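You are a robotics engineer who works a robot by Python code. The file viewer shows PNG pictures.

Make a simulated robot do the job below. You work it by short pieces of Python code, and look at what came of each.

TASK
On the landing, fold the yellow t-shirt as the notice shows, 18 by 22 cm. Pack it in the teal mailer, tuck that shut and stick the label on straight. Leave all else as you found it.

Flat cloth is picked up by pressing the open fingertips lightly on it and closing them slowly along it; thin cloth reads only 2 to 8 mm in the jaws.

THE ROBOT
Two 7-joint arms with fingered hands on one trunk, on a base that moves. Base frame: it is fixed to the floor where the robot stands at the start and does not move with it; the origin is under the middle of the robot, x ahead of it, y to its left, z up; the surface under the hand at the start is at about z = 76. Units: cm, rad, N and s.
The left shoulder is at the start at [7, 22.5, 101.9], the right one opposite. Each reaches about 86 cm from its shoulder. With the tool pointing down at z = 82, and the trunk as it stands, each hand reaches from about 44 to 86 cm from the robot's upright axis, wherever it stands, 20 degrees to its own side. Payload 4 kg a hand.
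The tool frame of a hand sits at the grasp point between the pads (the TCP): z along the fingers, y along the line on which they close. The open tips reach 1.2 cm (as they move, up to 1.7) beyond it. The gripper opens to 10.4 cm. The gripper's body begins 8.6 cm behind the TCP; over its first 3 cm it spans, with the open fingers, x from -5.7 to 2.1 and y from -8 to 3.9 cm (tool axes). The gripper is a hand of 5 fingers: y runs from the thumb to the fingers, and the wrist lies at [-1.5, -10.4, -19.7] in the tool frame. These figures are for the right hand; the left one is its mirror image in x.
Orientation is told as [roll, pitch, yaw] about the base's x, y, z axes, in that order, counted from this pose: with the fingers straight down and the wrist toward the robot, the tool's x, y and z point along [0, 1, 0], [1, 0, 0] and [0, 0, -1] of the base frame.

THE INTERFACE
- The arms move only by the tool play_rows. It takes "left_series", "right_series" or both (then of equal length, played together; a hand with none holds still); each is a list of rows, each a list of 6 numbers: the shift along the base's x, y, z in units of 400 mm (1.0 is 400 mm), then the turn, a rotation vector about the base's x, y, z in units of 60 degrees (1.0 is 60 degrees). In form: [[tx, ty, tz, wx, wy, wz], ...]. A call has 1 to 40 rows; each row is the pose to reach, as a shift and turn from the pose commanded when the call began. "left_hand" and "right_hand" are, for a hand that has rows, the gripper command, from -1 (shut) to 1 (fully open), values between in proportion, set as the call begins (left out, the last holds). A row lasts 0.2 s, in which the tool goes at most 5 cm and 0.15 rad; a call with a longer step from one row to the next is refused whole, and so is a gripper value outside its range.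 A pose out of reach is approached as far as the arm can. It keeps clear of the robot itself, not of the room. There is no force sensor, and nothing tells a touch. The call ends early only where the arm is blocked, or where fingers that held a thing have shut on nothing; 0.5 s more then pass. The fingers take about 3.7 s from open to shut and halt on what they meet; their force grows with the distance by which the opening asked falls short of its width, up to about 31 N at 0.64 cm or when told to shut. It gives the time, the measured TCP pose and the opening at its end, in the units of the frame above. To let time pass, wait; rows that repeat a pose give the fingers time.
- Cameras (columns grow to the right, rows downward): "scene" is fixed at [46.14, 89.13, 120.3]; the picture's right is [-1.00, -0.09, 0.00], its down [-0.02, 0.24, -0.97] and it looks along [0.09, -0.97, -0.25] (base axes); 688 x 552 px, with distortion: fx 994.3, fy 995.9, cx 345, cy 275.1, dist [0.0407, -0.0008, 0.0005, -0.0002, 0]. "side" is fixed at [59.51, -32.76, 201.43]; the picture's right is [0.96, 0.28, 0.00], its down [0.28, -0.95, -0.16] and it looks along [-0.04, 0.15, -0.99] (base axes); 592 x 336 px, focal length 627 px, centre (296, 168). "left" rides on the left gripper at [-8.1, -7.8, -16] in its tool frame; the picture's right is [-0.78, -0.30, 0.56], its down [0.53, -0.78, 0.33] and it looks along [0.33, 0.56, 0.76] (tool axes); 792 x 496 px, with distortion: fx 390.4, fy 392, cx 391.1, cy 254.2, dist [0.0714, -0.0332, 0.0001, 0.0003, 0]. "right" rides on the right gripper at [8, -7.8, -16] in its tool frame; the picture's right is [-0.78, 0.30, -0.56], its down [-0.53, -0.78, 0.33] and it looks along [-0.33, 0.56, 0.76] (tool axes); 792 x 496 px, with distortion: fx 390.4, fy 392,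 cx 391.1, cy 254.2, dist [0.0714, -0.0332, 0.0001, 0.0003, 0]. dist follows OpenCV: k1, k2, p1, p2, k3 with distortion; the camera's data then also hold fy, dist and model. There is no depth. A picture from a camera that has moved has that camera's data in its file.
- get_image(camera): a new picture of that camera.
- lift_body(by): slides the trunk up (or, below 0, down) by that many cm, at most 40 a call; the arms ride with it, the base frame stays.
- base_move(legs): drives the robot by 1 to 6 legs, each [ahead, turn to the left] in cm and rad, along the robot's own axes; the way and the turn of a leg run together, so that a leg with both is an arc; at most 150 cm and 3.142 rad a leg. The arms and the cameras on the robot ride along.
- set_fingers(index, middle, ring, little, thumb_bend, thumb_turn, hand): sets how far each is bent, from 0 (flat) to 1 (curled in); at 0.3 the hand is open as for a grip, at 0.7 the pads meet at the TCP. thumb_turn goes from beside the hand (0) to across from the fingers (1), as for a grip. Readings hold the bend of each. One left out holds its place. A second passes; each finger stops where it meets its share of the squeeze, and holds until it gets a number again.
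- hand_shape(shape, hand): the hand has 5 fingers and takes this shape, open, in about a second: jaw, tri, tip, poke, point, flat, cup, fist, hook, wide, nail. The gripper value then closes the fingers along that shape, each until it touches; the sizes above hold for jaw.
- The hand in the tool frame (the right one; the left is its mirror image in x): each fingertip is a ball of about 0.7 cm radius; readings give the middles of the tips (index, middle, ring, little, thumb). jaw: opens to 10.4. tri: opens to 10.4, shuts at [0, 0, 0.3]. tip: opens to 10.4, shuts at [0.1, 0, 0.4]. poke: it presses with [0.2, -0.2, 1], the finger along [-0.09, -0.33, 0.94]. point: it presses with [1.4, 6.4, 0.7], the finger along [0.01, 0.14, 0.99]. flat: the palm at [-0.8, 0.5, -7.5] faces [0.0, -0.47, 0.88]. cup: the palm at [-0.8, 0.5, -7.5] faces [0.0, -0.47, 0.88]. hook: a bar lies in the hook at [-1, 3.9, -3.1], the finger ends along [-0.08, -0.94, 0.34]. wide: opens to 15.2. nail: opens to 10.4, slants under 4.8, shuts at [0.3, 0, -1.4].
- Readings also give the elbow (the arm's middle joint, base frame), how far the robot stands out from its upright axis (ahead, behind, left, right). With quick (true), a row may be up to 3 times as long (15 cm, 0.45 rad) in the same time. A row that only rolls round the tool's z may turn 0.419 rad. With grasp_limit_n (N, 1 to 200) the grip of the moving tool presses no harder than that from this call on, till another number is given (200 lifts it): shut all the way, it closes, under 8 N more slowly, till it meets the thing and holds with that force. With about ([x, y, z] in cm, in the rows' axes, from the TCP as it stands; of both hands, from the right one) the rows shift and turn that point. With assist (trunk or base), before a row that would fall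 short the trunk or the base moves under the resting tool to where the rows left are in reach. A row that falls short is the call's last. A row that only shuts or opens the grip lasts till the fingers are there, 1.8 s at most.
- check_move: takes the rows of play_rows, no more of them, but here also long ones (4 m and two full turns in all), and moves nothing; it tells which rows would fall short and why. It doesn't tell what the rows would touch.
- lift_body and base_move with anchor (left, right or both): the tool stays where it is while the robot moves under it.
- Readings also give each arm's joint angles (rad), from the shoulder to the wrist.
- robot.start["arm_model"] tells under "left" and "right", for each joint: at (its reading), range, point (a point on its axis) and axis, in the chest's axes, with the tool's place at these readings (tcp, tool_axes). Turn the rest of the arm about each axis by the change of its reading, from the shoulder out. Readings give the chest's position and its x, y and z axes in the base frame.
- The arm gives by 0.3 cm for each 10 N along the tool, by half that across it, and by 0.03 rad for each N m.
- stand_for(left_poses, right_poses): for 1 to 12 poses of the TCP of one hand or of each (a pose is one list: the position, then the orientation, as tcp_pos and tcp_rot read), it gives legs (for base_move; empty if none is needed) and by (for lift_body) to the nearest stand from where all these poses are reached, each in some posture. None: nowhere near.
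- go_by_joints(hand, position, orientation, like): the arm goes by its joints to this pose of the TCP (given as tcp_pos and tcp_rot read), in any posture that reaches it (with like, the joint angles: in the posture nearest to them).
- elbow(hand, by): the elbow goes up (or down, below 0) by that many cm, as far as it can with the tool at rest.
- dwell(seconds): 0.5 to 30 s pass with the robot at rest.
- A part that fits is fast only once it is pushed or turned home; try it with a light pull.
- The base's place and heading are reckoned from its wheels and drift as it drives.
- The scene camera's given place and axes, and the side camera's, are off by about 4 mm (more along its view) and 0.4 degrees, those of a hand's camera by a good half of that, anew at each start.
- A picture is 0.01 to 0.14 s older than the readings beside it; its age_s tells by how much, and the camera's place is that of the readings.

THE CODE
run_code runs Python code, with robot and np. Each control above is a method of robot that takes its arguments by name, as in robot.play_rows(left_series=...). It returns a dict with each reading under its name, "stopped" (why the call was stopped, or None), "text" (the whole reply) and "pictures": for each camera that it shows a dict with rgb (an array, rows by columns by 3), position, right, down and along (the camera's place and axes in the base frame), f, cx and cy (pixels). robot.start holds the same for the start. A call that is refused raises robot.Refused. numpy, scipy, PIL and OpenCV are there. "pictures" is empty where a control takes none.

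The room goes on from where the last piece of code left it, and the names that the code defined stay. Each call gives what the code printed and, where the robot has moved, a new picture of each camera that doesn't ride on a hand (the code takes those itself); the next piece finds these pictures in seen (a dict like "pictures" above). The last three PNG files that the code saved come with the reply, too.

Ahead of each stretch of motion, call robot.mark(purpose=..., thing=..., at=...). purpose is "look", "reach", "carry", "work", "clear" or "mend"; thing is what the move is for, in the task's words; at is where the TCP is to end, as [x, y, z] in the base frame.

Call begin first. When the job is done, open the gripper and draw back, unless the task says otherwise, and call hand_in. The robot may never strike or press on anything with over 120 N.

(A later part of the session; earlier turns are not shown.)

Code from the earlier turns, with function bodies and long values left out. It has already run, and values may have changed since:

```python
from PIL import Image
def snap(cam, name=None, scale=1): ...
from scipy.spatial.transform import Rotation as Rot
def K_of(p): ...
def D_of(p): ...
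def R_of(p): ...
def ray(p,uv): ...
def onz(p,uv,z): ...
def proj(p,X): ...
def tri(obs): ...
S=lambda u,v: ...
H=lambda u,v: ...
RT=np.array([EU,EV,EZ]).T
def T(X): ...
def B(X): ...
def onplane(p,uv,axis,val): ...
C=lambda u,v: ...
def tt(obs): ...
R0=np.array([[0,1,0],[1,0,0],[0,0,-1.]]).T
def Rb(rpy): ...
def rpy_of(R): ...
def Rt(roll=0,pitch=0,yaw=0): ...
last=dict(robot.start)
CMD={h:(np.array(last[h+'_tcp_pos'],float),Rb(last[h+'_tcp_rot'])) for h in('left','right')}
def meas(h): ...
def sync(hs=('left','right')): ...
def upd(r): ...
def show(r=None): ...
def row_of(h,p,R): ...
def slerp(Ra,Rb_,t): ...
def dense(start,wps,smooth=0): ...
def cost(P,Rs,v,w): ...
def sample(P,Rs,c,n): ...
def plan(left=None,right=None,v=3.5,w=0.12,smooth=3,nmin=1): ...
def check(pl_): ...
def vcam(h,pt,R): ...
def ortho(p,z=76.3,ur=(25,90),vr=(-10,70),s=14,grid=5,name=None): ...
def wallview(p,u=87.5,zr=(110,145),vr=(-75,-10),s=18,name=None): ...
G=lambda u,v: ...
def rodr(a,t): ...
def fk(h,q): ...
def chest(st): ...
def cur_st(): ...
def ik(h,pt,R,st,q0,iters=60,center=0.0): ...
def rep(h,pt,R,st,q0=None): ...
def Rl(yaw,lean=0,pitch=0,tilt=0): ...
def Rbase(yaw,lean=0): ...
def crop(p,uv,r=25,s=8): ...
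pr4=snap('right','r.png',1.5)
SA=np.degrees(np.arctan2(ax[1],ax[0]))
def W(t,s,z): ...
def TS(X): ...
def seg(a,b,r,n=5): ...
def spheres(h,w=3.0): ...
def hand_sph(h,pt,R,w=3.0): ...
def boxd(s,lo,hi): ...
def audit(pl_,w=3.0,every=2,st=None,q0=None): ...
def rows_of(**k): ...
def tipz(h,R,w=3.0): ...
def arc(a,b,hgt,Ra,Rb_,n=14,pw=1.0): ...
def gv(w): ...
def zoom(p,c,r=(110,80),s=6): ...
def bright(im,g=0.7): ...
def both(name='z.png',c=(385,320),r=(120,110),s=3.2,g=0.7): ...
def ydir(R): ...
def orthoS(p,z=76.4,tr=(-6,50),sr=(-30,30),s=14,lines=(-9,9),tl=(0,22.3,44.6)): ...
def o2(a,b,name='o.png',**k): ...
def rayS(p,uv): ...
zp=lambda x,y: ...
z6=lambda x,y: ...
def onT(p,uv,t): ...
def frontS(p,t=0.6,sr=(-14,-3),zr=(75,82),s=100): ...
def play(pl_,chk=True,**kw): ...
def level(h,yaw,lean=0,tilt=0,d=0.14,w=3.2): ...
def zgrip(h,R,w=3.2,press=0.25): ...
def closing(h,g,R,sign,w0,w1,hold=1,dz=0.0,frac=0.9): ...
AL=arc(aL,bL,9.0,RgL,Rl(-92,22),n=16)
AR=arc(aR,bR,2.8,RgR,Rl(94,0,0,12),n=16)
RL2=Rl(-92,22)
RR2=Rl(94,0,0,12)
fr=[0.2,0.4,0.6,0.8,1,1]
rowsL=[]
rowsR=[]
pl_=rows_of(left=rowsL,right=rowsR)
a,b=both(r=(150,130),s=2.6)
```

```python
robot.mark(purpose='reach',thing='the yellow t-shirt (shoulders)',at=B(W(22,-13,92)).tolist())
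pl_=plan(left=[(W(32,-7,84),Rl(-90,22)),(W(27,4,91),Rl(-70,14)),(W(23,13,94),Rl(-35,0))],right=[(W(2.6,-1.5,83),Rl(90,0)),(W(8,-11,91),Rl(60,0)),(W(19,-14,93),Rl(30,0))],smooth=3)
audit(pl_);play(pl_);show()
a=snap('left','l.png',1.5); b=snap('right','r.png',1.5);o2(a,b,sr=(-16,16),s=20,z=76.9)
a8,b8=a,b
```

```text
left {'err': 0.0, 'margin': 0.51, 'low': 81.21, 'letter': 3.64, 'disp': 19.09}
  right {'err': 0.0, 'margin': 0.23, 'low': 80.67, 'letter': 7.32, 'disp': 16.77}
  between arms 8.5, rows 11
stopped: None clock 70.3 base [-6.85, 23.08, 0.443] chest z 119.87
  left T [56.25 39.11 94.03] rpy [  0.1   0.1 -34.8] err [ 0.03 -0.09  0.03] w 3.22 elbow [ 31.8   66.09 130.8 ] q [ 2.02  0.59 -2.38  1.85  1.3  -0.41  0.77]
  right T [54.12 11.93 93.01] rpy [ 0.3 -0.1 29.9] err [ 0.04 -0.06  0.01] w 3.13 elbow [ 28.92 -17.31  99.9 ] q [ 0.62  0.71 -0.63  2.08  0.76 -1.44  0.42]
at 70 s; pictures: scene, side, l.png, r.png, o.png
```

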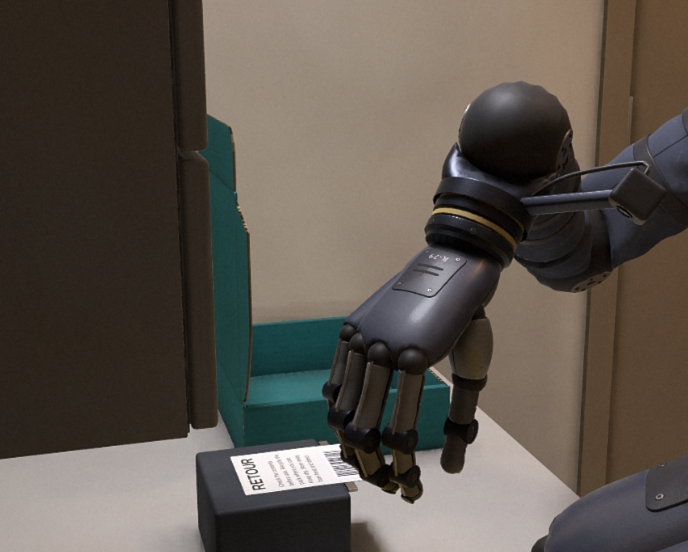

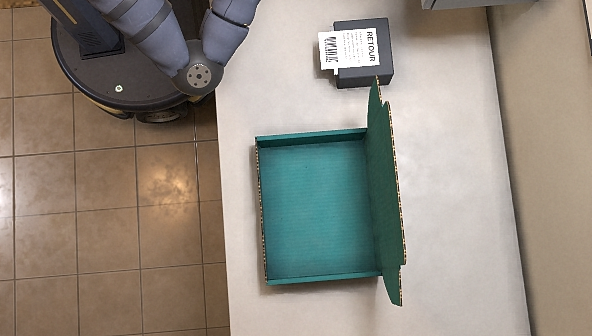

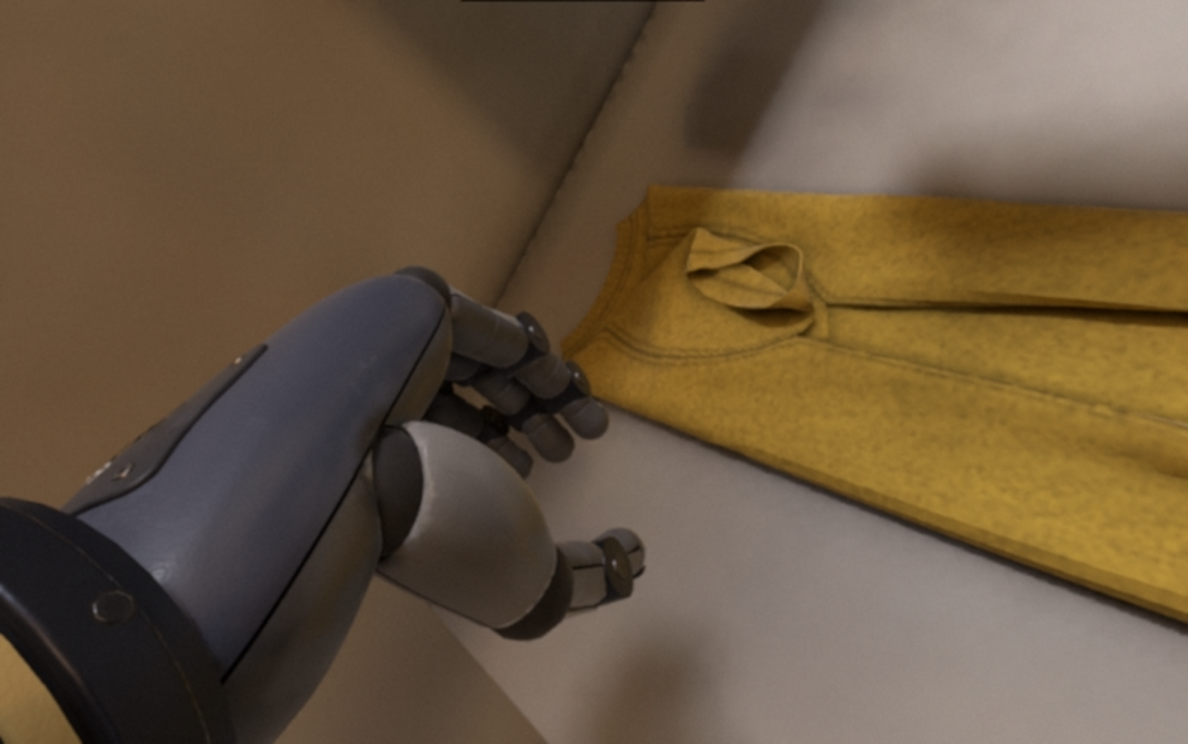

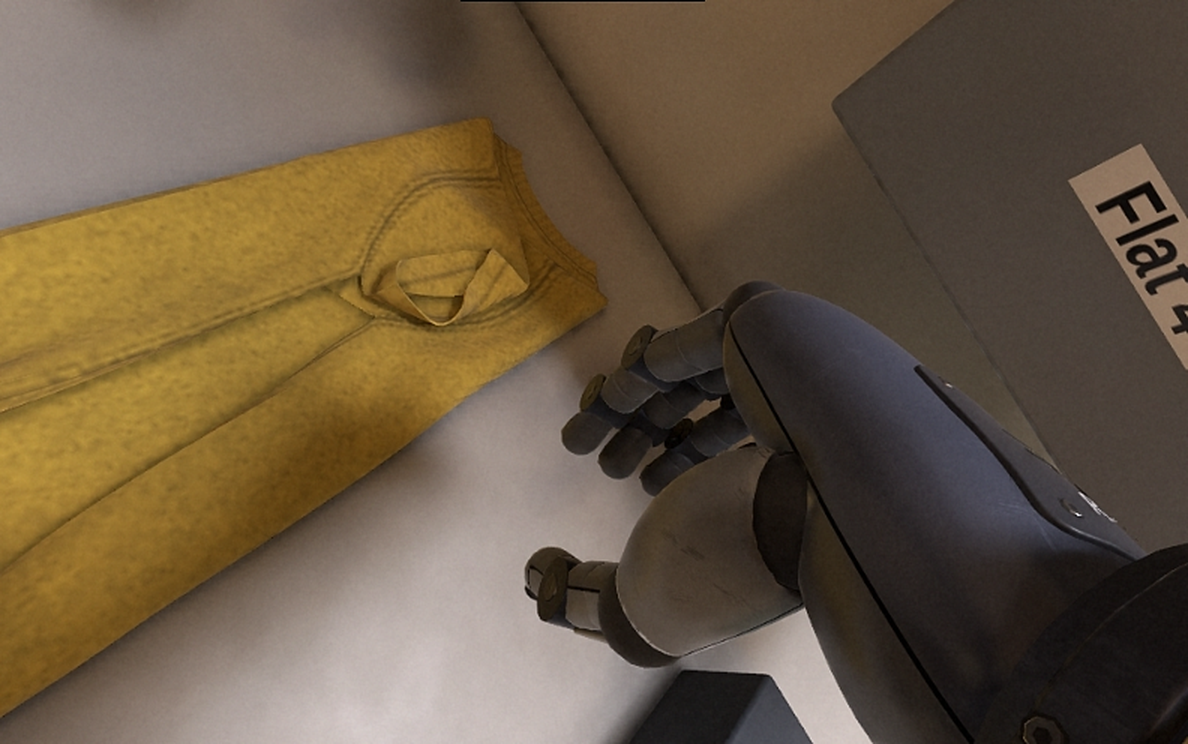

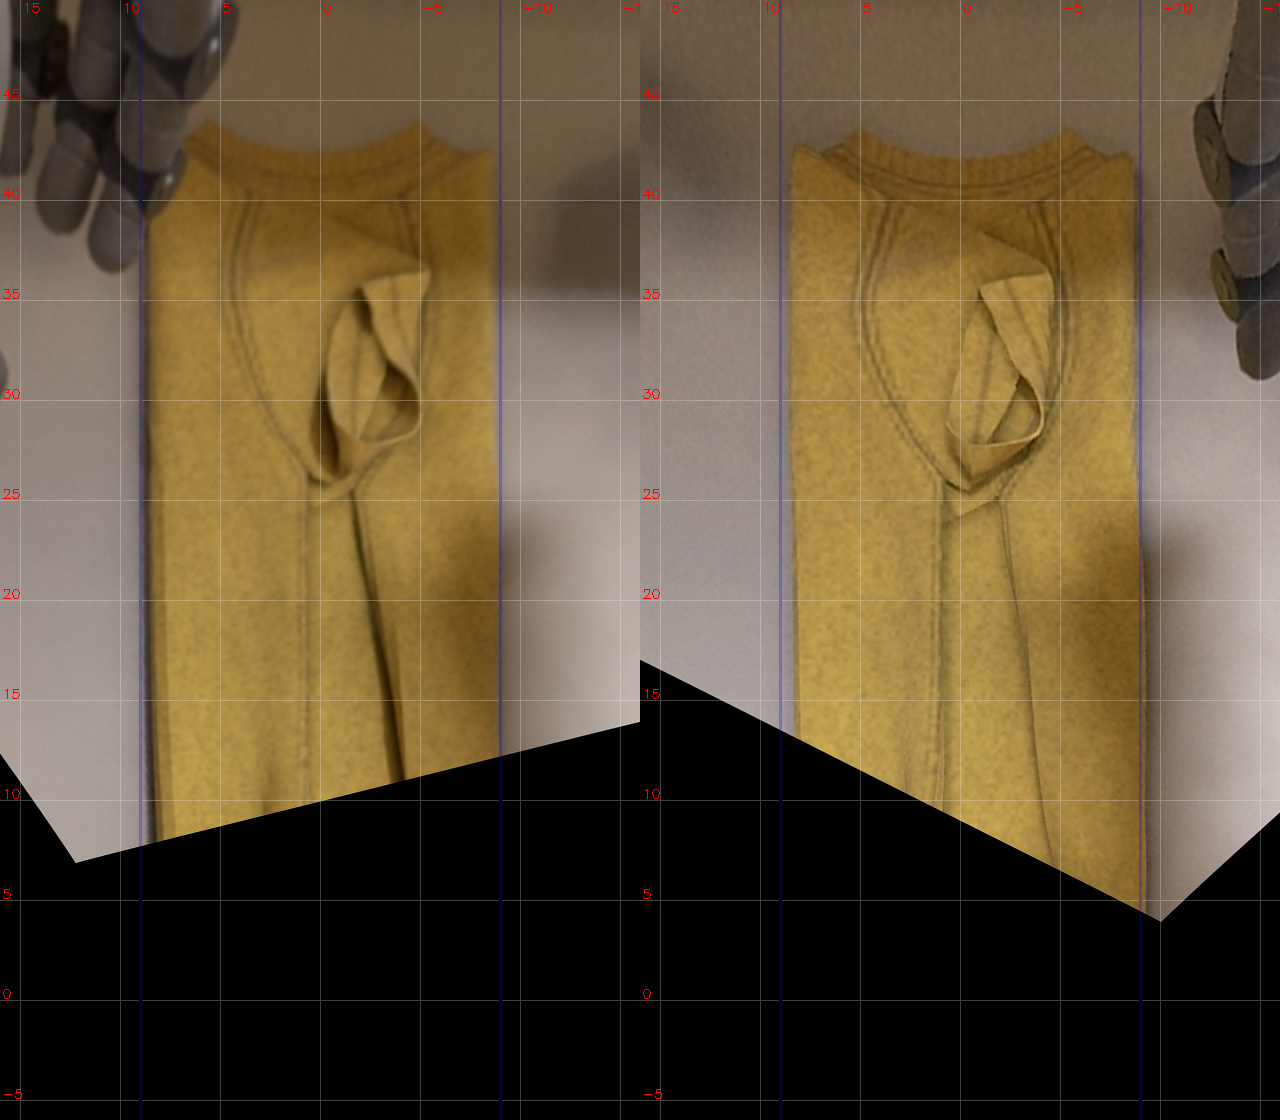

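```python
def Rs(yaw,pitch=0,tilt=0):
    "hand frame: tilt about its own heading (wrist to the right>0), pitch, then yaw from the shirt's axis"
    return RT@Rot.from_euler('z',yaw+SA,degrees=True).as_matrix()@Rot.from_euler('y',-pitch,degrees=True).as_matrix()@Rot.from_euler('x',tilt,degrees=True).as_matrix()@R0
W0=4.2
RhR=Rs(7,-2,11);RhL=Rs(-7,-2,-13)
for h,R in(('right',RhR),('left',RhL)):print(tipz(h,R,W0).round(2).tolist())
hR=W(39.4,-7.0,77.25);hL=W(39.4,6.7,77.25)
print(TS(hR+tipz('right',RhR,W0)),TS(hL+tipz('left',RhL,W0)))
appR=[(W(28,-9,85),Rs(14,14,9)),(W(37.5,-7.2,81),Rs(8,14,11)),(hR+[0,0,1.9],Rs(7,7,11))]
appL=[(W(30,9,86),Rs(-20,10,-8)),(W(37.5,7,81),Rs(-8,10,-13)),(hL+[0,0,1.9],Rs(-7,3,-13))]
pl_=plan(right=appR,left=appL,smooth=2,v=3);q=audit(pl_,w=W0,every=1);check(pl_)
audit(rows_of(right=[(hR,RhR)],left=[(hL,RhL)]),w=W0,q0=q)
def gfold(s0,s1,R0_,R1,t0=37.4,t1=5.0,zt=92.3,z1=80.2):
    pts=[(t0,77.3),(t0-2.2,81.0),(t0-8,87.3),(23.5,zt),(20.5,zt),(13,87.8),(7.2,82.8),(t1,z1)]
    c=np.r_[0,np.cumsum(np.linalg.norm(np.diff(np.array(pts),axis=0),axis=1))];c/=c[-1]
    return [(W(t,s0+(s1-s0)*f,z),slerp(R0_,R1,min(1,f*1.6))) for (t,z),f in zip(pts,c)]
GR=gfold(-7.1,-7.1,RhR,Rs(7,25,11));GL=gfold(6.8,6.8,RhL,Rs(-7,25,-13))
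pl2=plan(right=appR+[(hR,RhR)]+GR+[(W(-1.5,-7.1,78.6),Rs(7,12,11))],left=appL+[(hL,RhL)]+GL+[(W(-1.5,6.8,78.6),Rs(-7,12,-13))],smooth=0,v=3);audit(pl2,w=1,every=1);r=check(pl2)
```

```text
[[2.64, 1.21, -0.36], [2.95, -0.44, -0.67], [3.26, -2.05, -0.61], [3.83, -3.77, 0.26], [-2.8, -0.48, -0.2]]
[[2.78, -0.84, -0.34], [2.85, 0.82, -0.7], [2.94, 2.46, -0.7], [3.27, 4.27, 0.1], [-2.84, 0.08, -0.19]]
[[ 42.11  -5.98]
 [ 42.31  -7.64]
 [ 42.51  -9.27]
 [ 42.96 -11.03]
 [ 36.58  -7.29]] [[42.11  5.67]
 [42.3   7.32]
 [42.5   8.95]
 [42.95 10.74]
 [36.57  6.98]]
  left {'err': 0.0, 'margin': 0.46, 'low': 77.94, 'letter': 9.73, 'disp': 34.87}
  right {'err': 0.0, 'margin': 0.49, 'low': 77.79, 'letter': 2.34, 'disp': 12.25}
  between arms 2.1, rows 9
9 rows: every row is in reach
left fingertips at the last pose, as now bent (base frame): [[58.4, 58.0, 79.0], [57.9, 59.6, 78.6], [57.4, 61.3, 78.6], [57.0, 63.0, 79.5], [53.7, 57.1, 78.7]]
right fingertips at the last pose, as now bent (base frame): [[63.4, 47.3, 79.2], [64.3, 45.9, 78.8], [65.2, 44.4, 78.9], [66.2, 43.0, 79.8], [59.7, 44.3, 78.6]]
  left {'err': 0.0, 'margin': 0.58, 'low': 75.79, 'letter': 9.41, 'disp': 34.39}
  right {'err': 0.0, 'margin': 0.59, 'low': 75.83, 'letter': 0.17, 'disp': 14.35}
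  between arms 1.4, rows 1
  left {'err': 0.0, 'margin': 0.17, 'low': 75.9, 'letter': 9.49, 'disp': 34.37}
  right {'err': 0.0, 'margin': 0.14, 'low': 75.93, 'letter': 0.65, 'disp': 12.3}
  between arms 1.7, rows 28
28 rows: every row is in reach
left fingertips at the last pose, as now bent (base frame): [[21.3, 40.9, 78.8], [20.8, 42.5, 78.5], [20.3, 44.1, 78.5], [19.8, 45.8, 79.3], [16.7, 40.0, 77.8]]
right fingertips at the last pose, as now bent (base frame): [[26.3, 29.9, 78.8], [27.2, 28.5, 78.5], [28.1, 27.0, 78.6], [29.1, 25.7, 79.5], [22.7, 27.0, 77.8]]
at 70 s; pictures: scene, side
```

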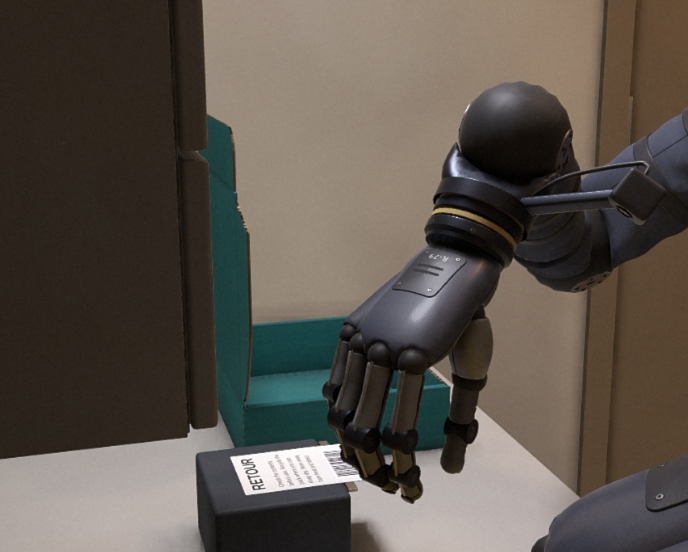

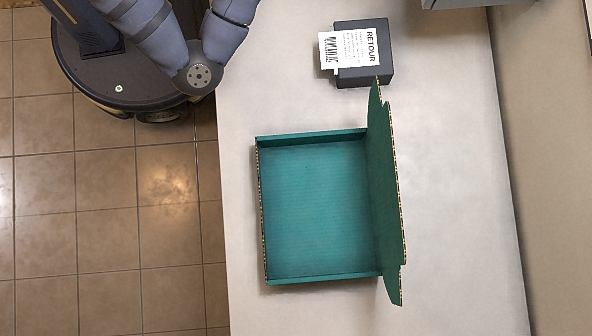

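```python
print(tt([(b8,H(832,103)),(pr4,H(671,302))]))
print(onplane(b8,[H(832,103),H(1060,470)],2,100.2))
RhR=Rs(7,2,11);RhL=Rs(-8,-1,-13)
hR=W(39.2,-6.8,77.25);hL=W(39.3,6.6,77.3)
print(tipz('right',RhR,W0).round(2).tolist())
appR=[(W(28,-9,85),Rs(14,14,9)),(W(37.3,-7.1,81),Rs(8,14,11)),(hR+[0,0,1.9],Rs(7,8,11))]
appL=[(W(30,9.5,86),Rs(-20,10,-8)),(W(37.5,7,81),Rs(-9,10,-13)),(hL+[0,0,1.9],Rs(-8,3,-13))]
pl_=plan(right=appR,left=appL,smooth=2,v=3);q=audit(pl_,w=W0,every=1)
audit(rows_of(right=[(hR,RhR)],left=[(hL,RhL)]),w=W0,q0=q)
robot.mark(purpose='reach',thing='the yellow t-shirt (shoulders)',at=B(hR).tolist())
play(pl_,left_hand=gv(W0),right_hand=gv(W0));show()
a,b=both(r=(150,130),s=2.6);o2(a,b,sr=(-14,14),tr=(25,50),s=25,z=76.6)
```

```text
(array([ 68.79,  18.93, 100.29]), array([0.01, 0.01]))
[[ 69.08  18.98 100.2 ]
 [ 69.11   2.22 100.2 ]]
[[2.66, 1.21, -0.17], [2.98, -0.43, -0.47], [3.29, -2.04, -0.41], [3.8, -3.78, 0.47], [-2.78, -0.48, -0.39]]
  left {'err': 0.0, 'margin': 0.46, 'low': 77.99, 'letter': 9.84, 'disp': 34.95}
  right {'err': 0.0, 'margin': 0.49, 'low': 77.74, 'letter': 2.9, 'disp': 12.22}
  between arms 2.1, rows 9
  left {'err': 0.0, 'margin': 0.59, 'low': 75.89, 'letter': 9.64, 'disp': 34.41}
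  right {'err': 0.0, 'margin': 0.62, 'low': 76.03, 'letter': 1.76, 'disp': 13.33}
  between arms 1.6, rows 1
stopped: None clock 73.4 base [-6.85, 23.08, 0.443] chest z 119.85
  left T [72.98 33.89 79.19] rpy [-13.   -2.9  -4.4] err [ 0.06 -0.04 -0.01] w 4.12 elbow [ 38.48  54.75 112.1 ] q [ 1.36  0.22 -1.99  0.9   1.24 -0.4   0.96]
  right T [73.64 20.46 79.15] rpy [10.9 -8.  10.6] err [-0.1 -0.1  0. ] w 4.0 elbow [34.51 -1.89 97.  ] q [ 0.74  0.21 -0.67  1.08  0.44 -0.81  0.45]
at 73 s; pictures: scene, side, z.png, o.png
```

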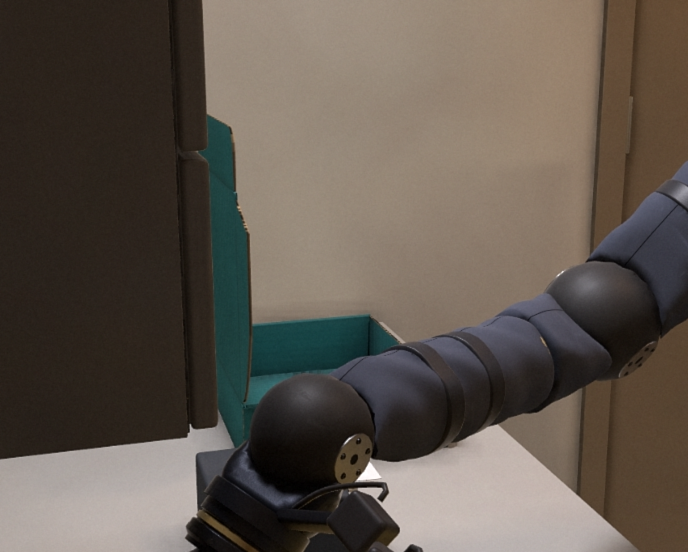

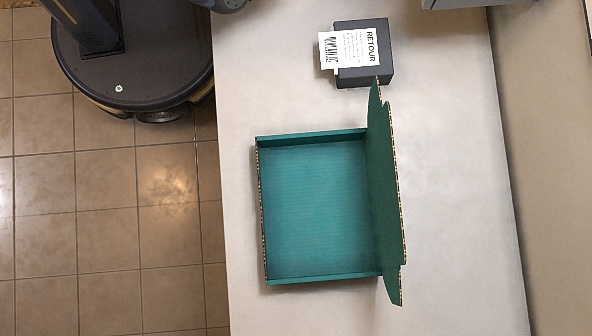

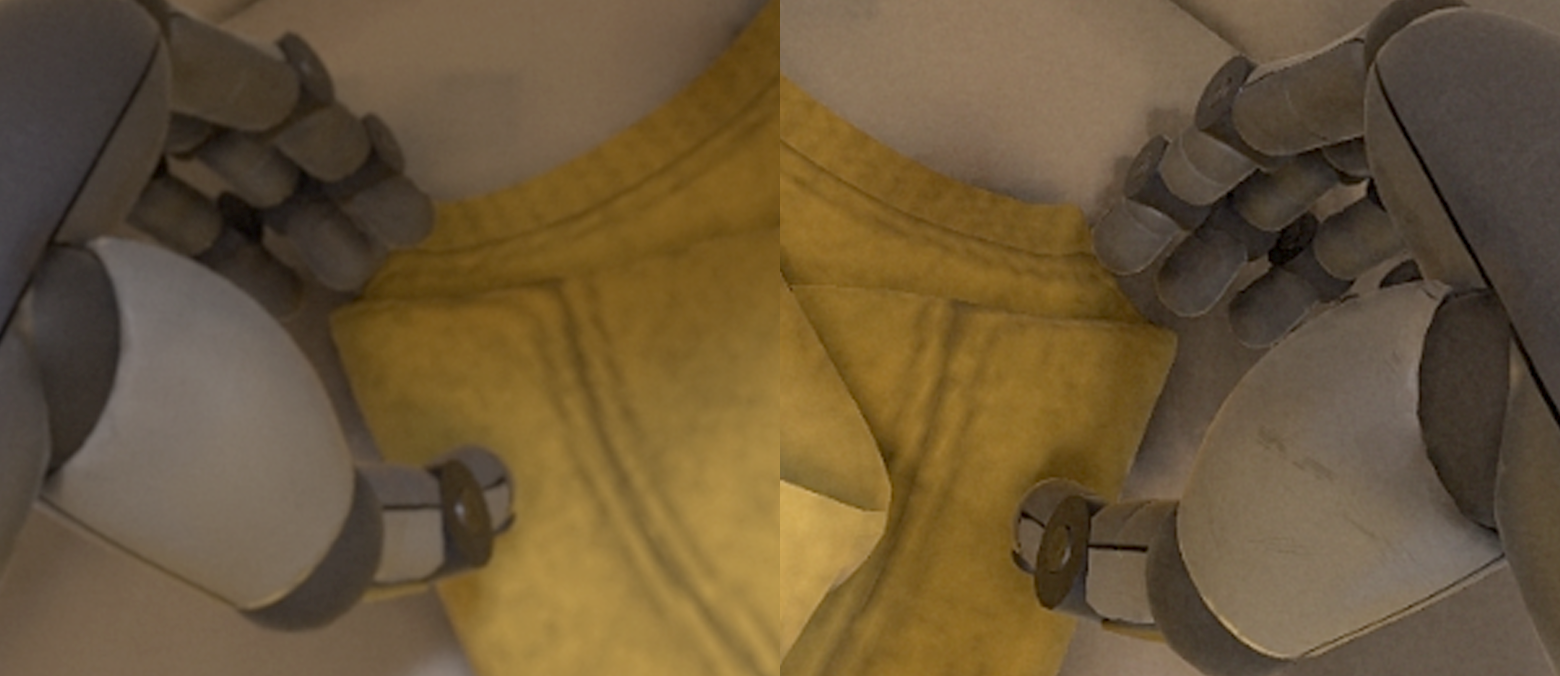

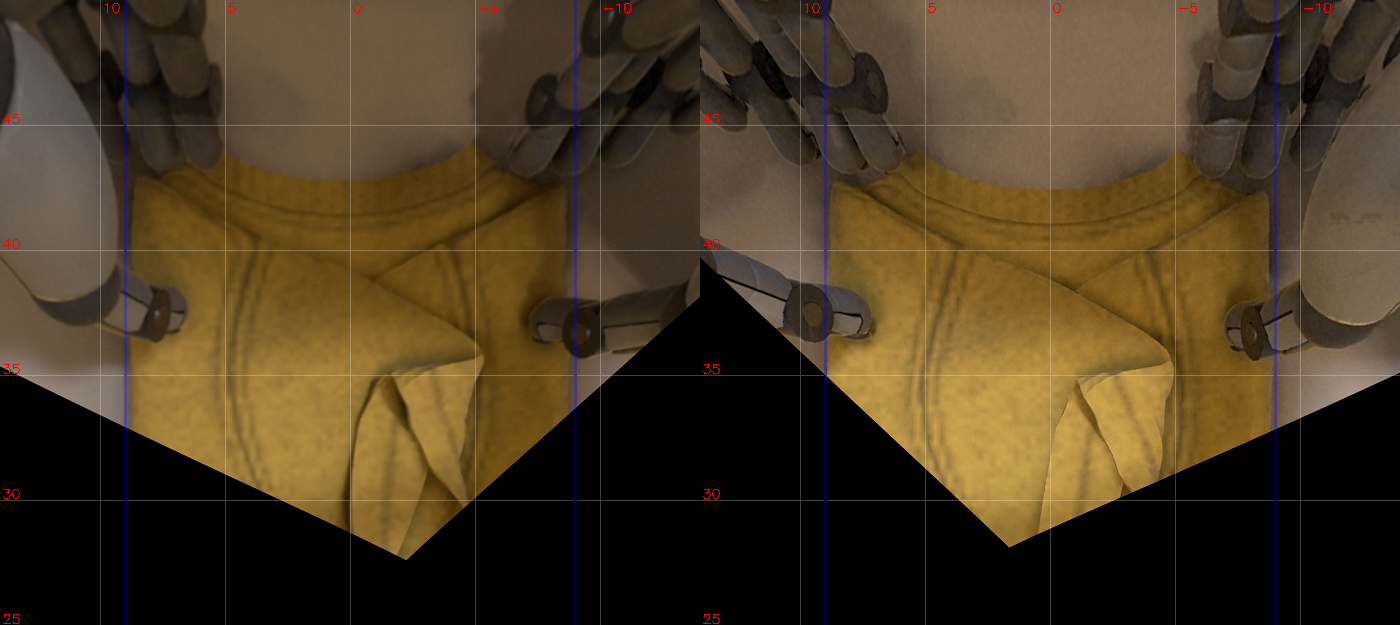

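```python
RhR=Rs(7,0,11);RhL=Rs(-8,-1,-13)
hR=W(39.3,-6.7,77.2);hL=W(39.4,6.6,77.22)
play(plan(right=[(hR,RhR)],left=[(hL,RhL)],v=0.7),chk=False);show()
for h in('left','right'):print(last[h+'_fingertips'])
robot.mark(purpose='work',thing='the yellow t-shirt (pinch the shoulders)',at=B(hR).tolist())
play(rows_of(left=closing('left',hL,RhL,-1,4.2,0.5,2,dz=0.05),right=closing('right',hR,RhR,-1,4.2,0.5,2,dz=0.05)),chk=False,left_hand=-1,right_hand=-1,grasp_limit_n=12);show()
for h in('left','right'):print(last[h+'_fingertips'])
a,b=both(r=(110,100),s=3.5,g=0.6)
```

```text
stopped: None clock 74.5 base [-6.85, 23.08, 0.443] chest z 119.87
  left T [73.09 33.92 77.55] rpy [-13.3   0.9  -3.8] err [ 0.07 -0.02  0.33] w 4.15 elbow [ 38.35  52.76 110.3 ] q [ 1.29  0.16 -1.93  0.74  1.46 -0.45  0.7 ]
  right T [73.81 20.63 77.6 ] rpy [10.8 -0.2 10.7] err [-0.02 -0.03  0.4 ] w 4.03 elbow [36.54  0.33 99.  ] q [ 0.84  0.15 -0.68  0.88  0.54 -0.88  0.37]
[[-0.61, 2.82, 0.36], [1.05, 2.85, 0.41], [2.74, 2.84, 0.04], [4.35, 2.95, -1.26], [0.02, -2.96, 0.32]]
[[0.61, 2.81, 0.4], [-1.13, 2.76, 0.35], [-2.78, 2.8, 0.08], [-4.3, 3.04, -1.2], [0.04, -2.98, 0.31]]
stopped: None clock 76.8 base [-6.85, 23.08, 0.443] chest z 119.85
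  left T [71.42 33.96 77.62] rpy [-13.4   1.   -3.9] err [ 0.07 -0.09  0.35] w 0.0 elbow [ 38.31  54.6  111.2 ] q [ 1.33  0.22 -1.97  0.88  1.33 -0.44  0.88]
  right T [72.17 20.4  77.72] rpy [11.  -0.4 10.7] err [-0.02  0.06  0.47] w 0.0 elbow [35.37 -1.05 97.8 ] q [ 0.78  0.19 -0.68  1.    0.51 -0.92  0.41]
[[-0.58, 0.48, 0.47], [1.18, 0.64, 0.48], [2.79, 0.04, 0.03], [4.28, 0.19, -1.16], [-0.14, -1.21, 0.39]]
[[0.54, 0.61, 0.52], [-1.08, 0.69, 0.46], [-2.76, -0.01, -0.01], [-4.28, 0.18, -1.17], [0.03, -1.11, 0.39]]
at 77 s; pictures: scene, side, z.png
```

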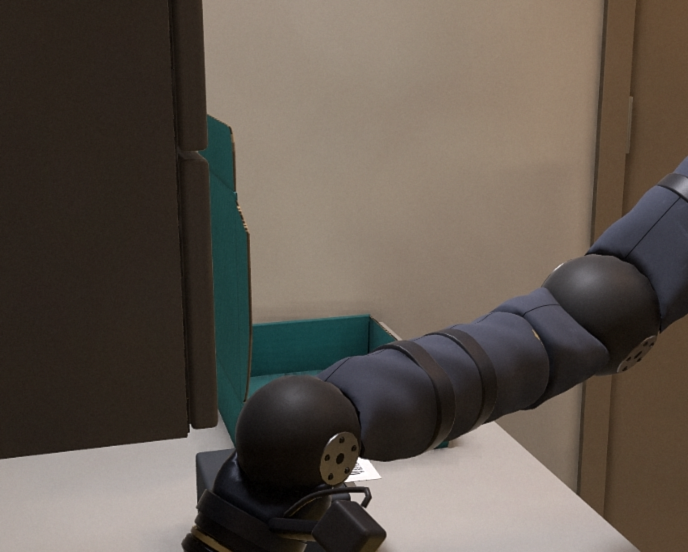

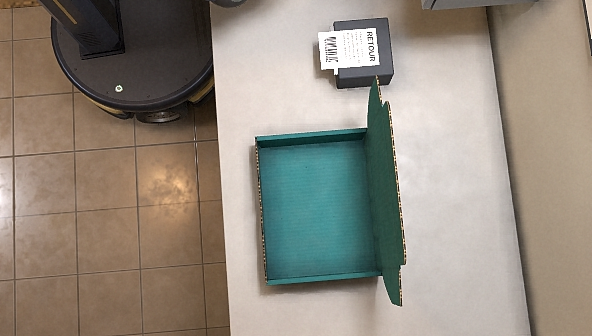

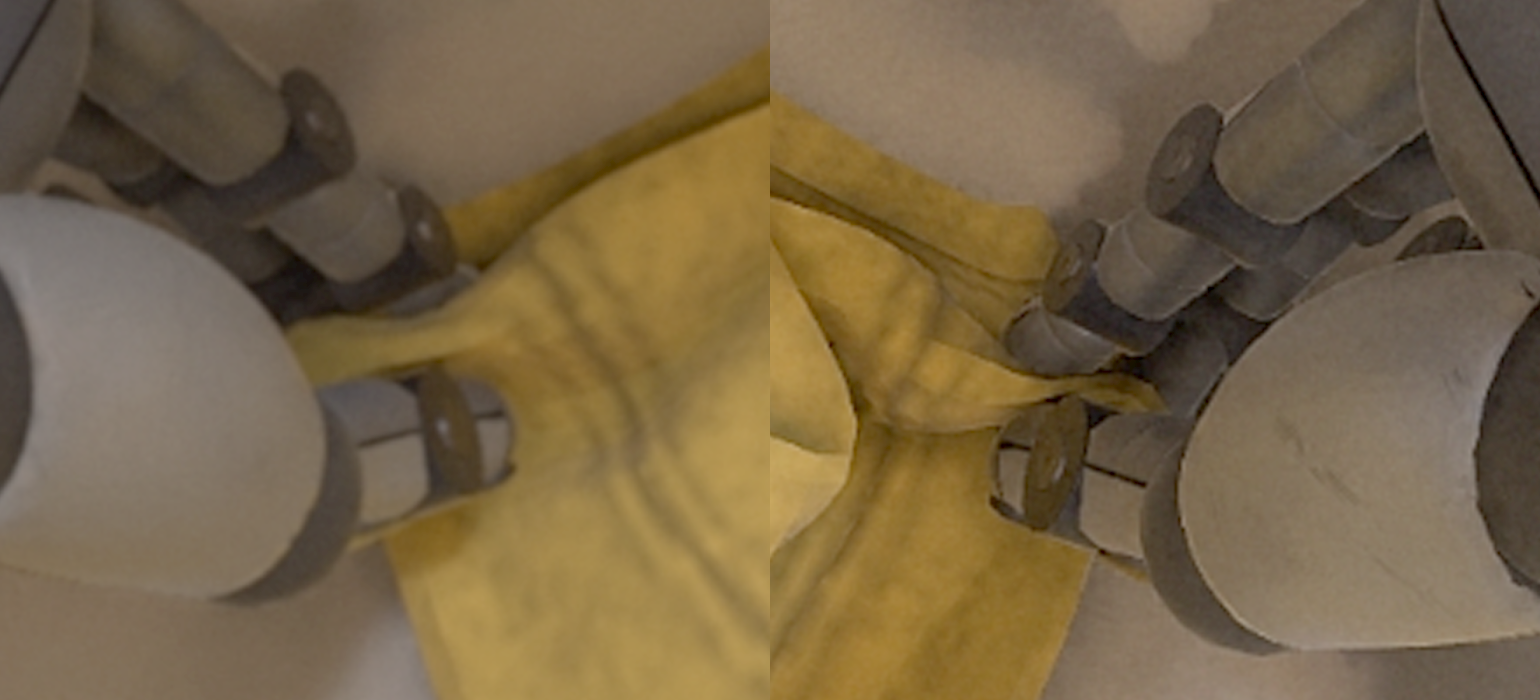

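```python
aR=TS(T(CMD['right'][0]));aL=TS(T(CMD['left'][0]));print(aR,aL)
GR=gfold(aR[1],aR[1],RhR,Rs(7,25,11),t0=37.7)[1:];GL=gfold(aL[1],aL[1],RhL,Rs(-8,25,-13),t0=37.7)[1:]
PF=plan(right=GR,left=GL,smooth=2,v=2.2);audit(PF,w=0.5);n=len(PF['right'])
print([np.r_[TS(T(p)),p[2]].round(1).tolist() for p,R in PF['right']])
robot.mark(purpose='work',thing='the yellow t-shirt (fold in half)',at=B(GR[-1][0]).tolist())
play({h:v[:8] for h,v in PF.items()});show()
for h in('left','right'):print(last[h+'_fingertips'])
a=snap('left','l.png',1.5); b=snap('right','r.png',1.5)
```

```text
[37.65 -6.9 ] [37.75  6.83]
  left {'err': 0.0, 'margin': 0.23, 'low': 77.79, 'letter': 10.79, 'disp': 35.04}
  right {'err': 0.0, 'margin': 0.19, 'low': 77.84, 'letter': 3.1, 'disp': 13.07}
  between arms 1.9, rows 20
[[36.6, -6.9, 79.1], [35.4, -6.9, 80.9], [34.0, -6.9, 82.6], [32.5, -6.9, 84.2], [31.1, -6.9, 85.8], [29.5, -6.9, 87.3], [27.9, -6.9, 88.8], [26.2, -6.9, 90.1], [24.5, -6.9, 91.4], [22.5, -6.9, 92.2], [20.4, -6.9, 92.0], [18.4, -6.9, 91.0], [16.5, -6.9, 89.9], [14.7, -6.9, 88.8], [12.9, -6.9, 87.6], [11.2, -6.9, 86.2], [9.6, -6.9, 84.8], [7.9, -6.9, 83.4], [6.4, -6.9, 81.8], [5.0, -6.9, 80.2]]
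stopped: None clock 79.2 base [-6.85, 23.08, 0.443] chest z 119.73
  left T [59.94 33.27 90.15] rpy [-13.  -15.2  -3.9] err [0.08 0.01 0.05] w 0.0 elbow [ 33.29  66.91 115.9 ] q [ 1.45  0.64 -1.87  1.88  0.35 -0.86  1.74]
  right T [60.77 19.48 90.17] rpy [ 10.9 -15.8  10.9] err [-0.02 -0.08  0.06] w 0.0 elbow [27.51 -9.81 93.7 ] q [ 0.49  0.44 -0.63  1.94  0.26 -1.18  0.72]
[[-0.58, 0.48, 0.47], [1.12, 0.8, 0.53], [2.79, 0.04, 0.03], [4.28, 0.19, -1.16], [-0.08, -1.0, 0.35]]
[[0.54, 0.61, 0.52], [-1.14, 0.64, 0.4], [-2.76, -0.01, -0.01], [-4.28, 0.18, -1.17], [0.02, -0.96, 0.34]]
at 80 s; pictures: scene, side, l.png, r.png
```

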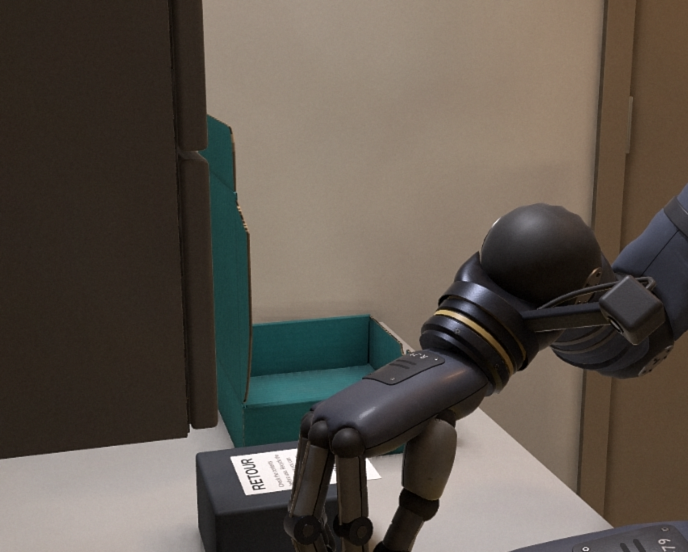

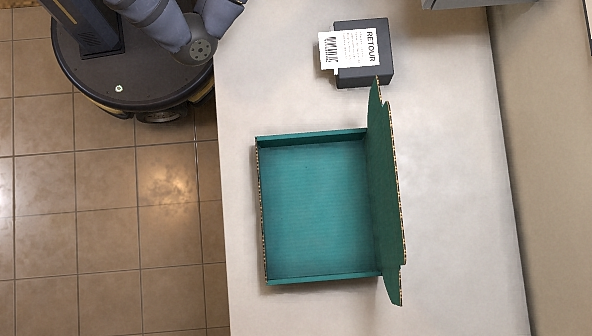

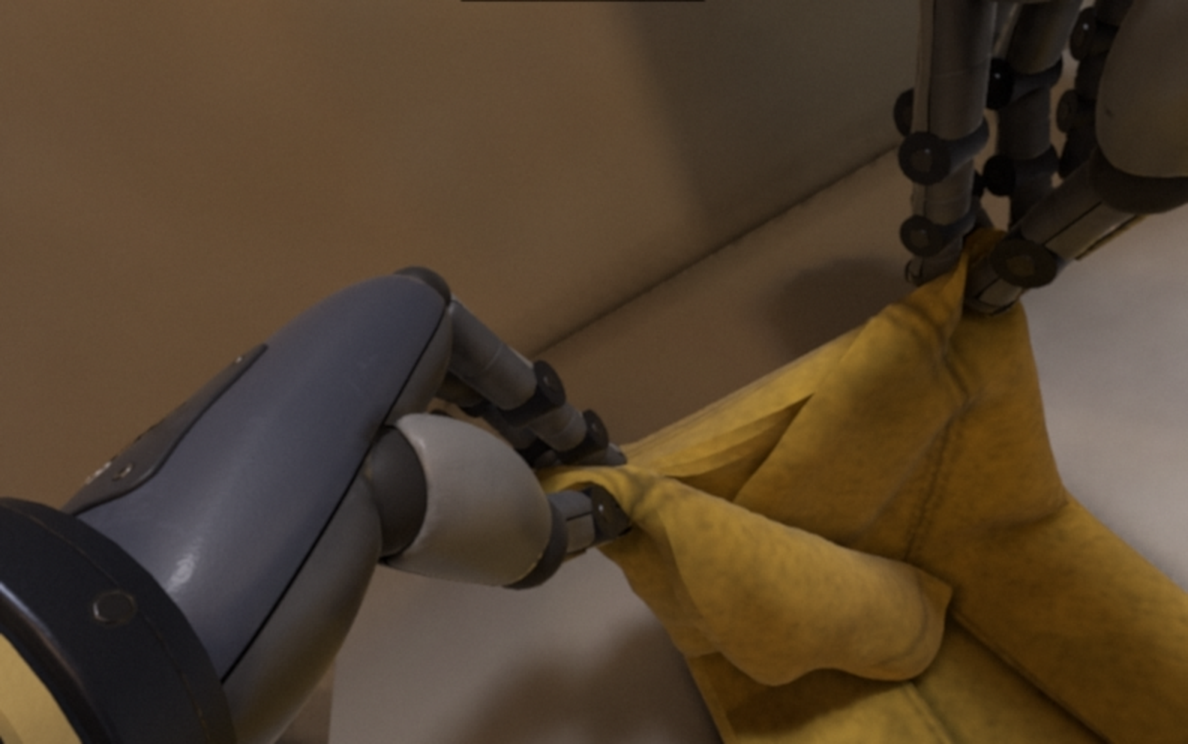

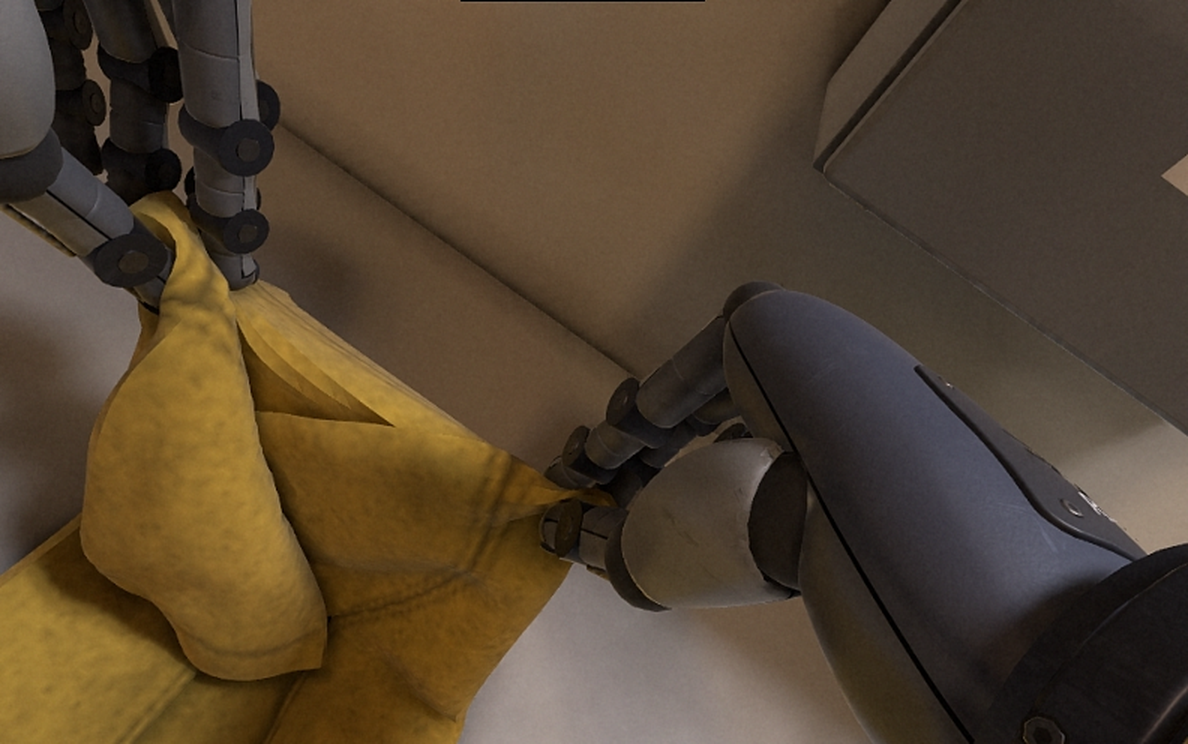

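```python
play({h:v[8:19] for h,v in PF.items()});show()
a=snap('left','l.png',1.5); b=snap('right','r.png',1.5);o2(a,b,sr=(-16,16),tr=(-6,32),s=22,z=78.0)
```

```text
stopped: None clock 83.1 base [-6.85, 23.08, 0.443] chest z 119.87
  left T [40.13 31.85 81.82] rpy [-13.  -24.9  -4.3] err [ 0.04 -0.05 -0.03] w 0.0 elbow [ 27.33  68.13 104.5 ] q [ 0.99  0.69 -2.06  2.27 -0.5  -1.37  2.01]
  right T [40.96 18.18 81.91] rpy [ 11.1 -24.8  10.6] err [-0.08 -0.02  0.06] w 0.0 elbow [  6.47 -15.23  91.9 ] q [-0.26  0.57 -0.69  2.31 -0.48 -0.85  1.02]
at 83 s; pictures: scene, side, l.png, r.png, o.png
```

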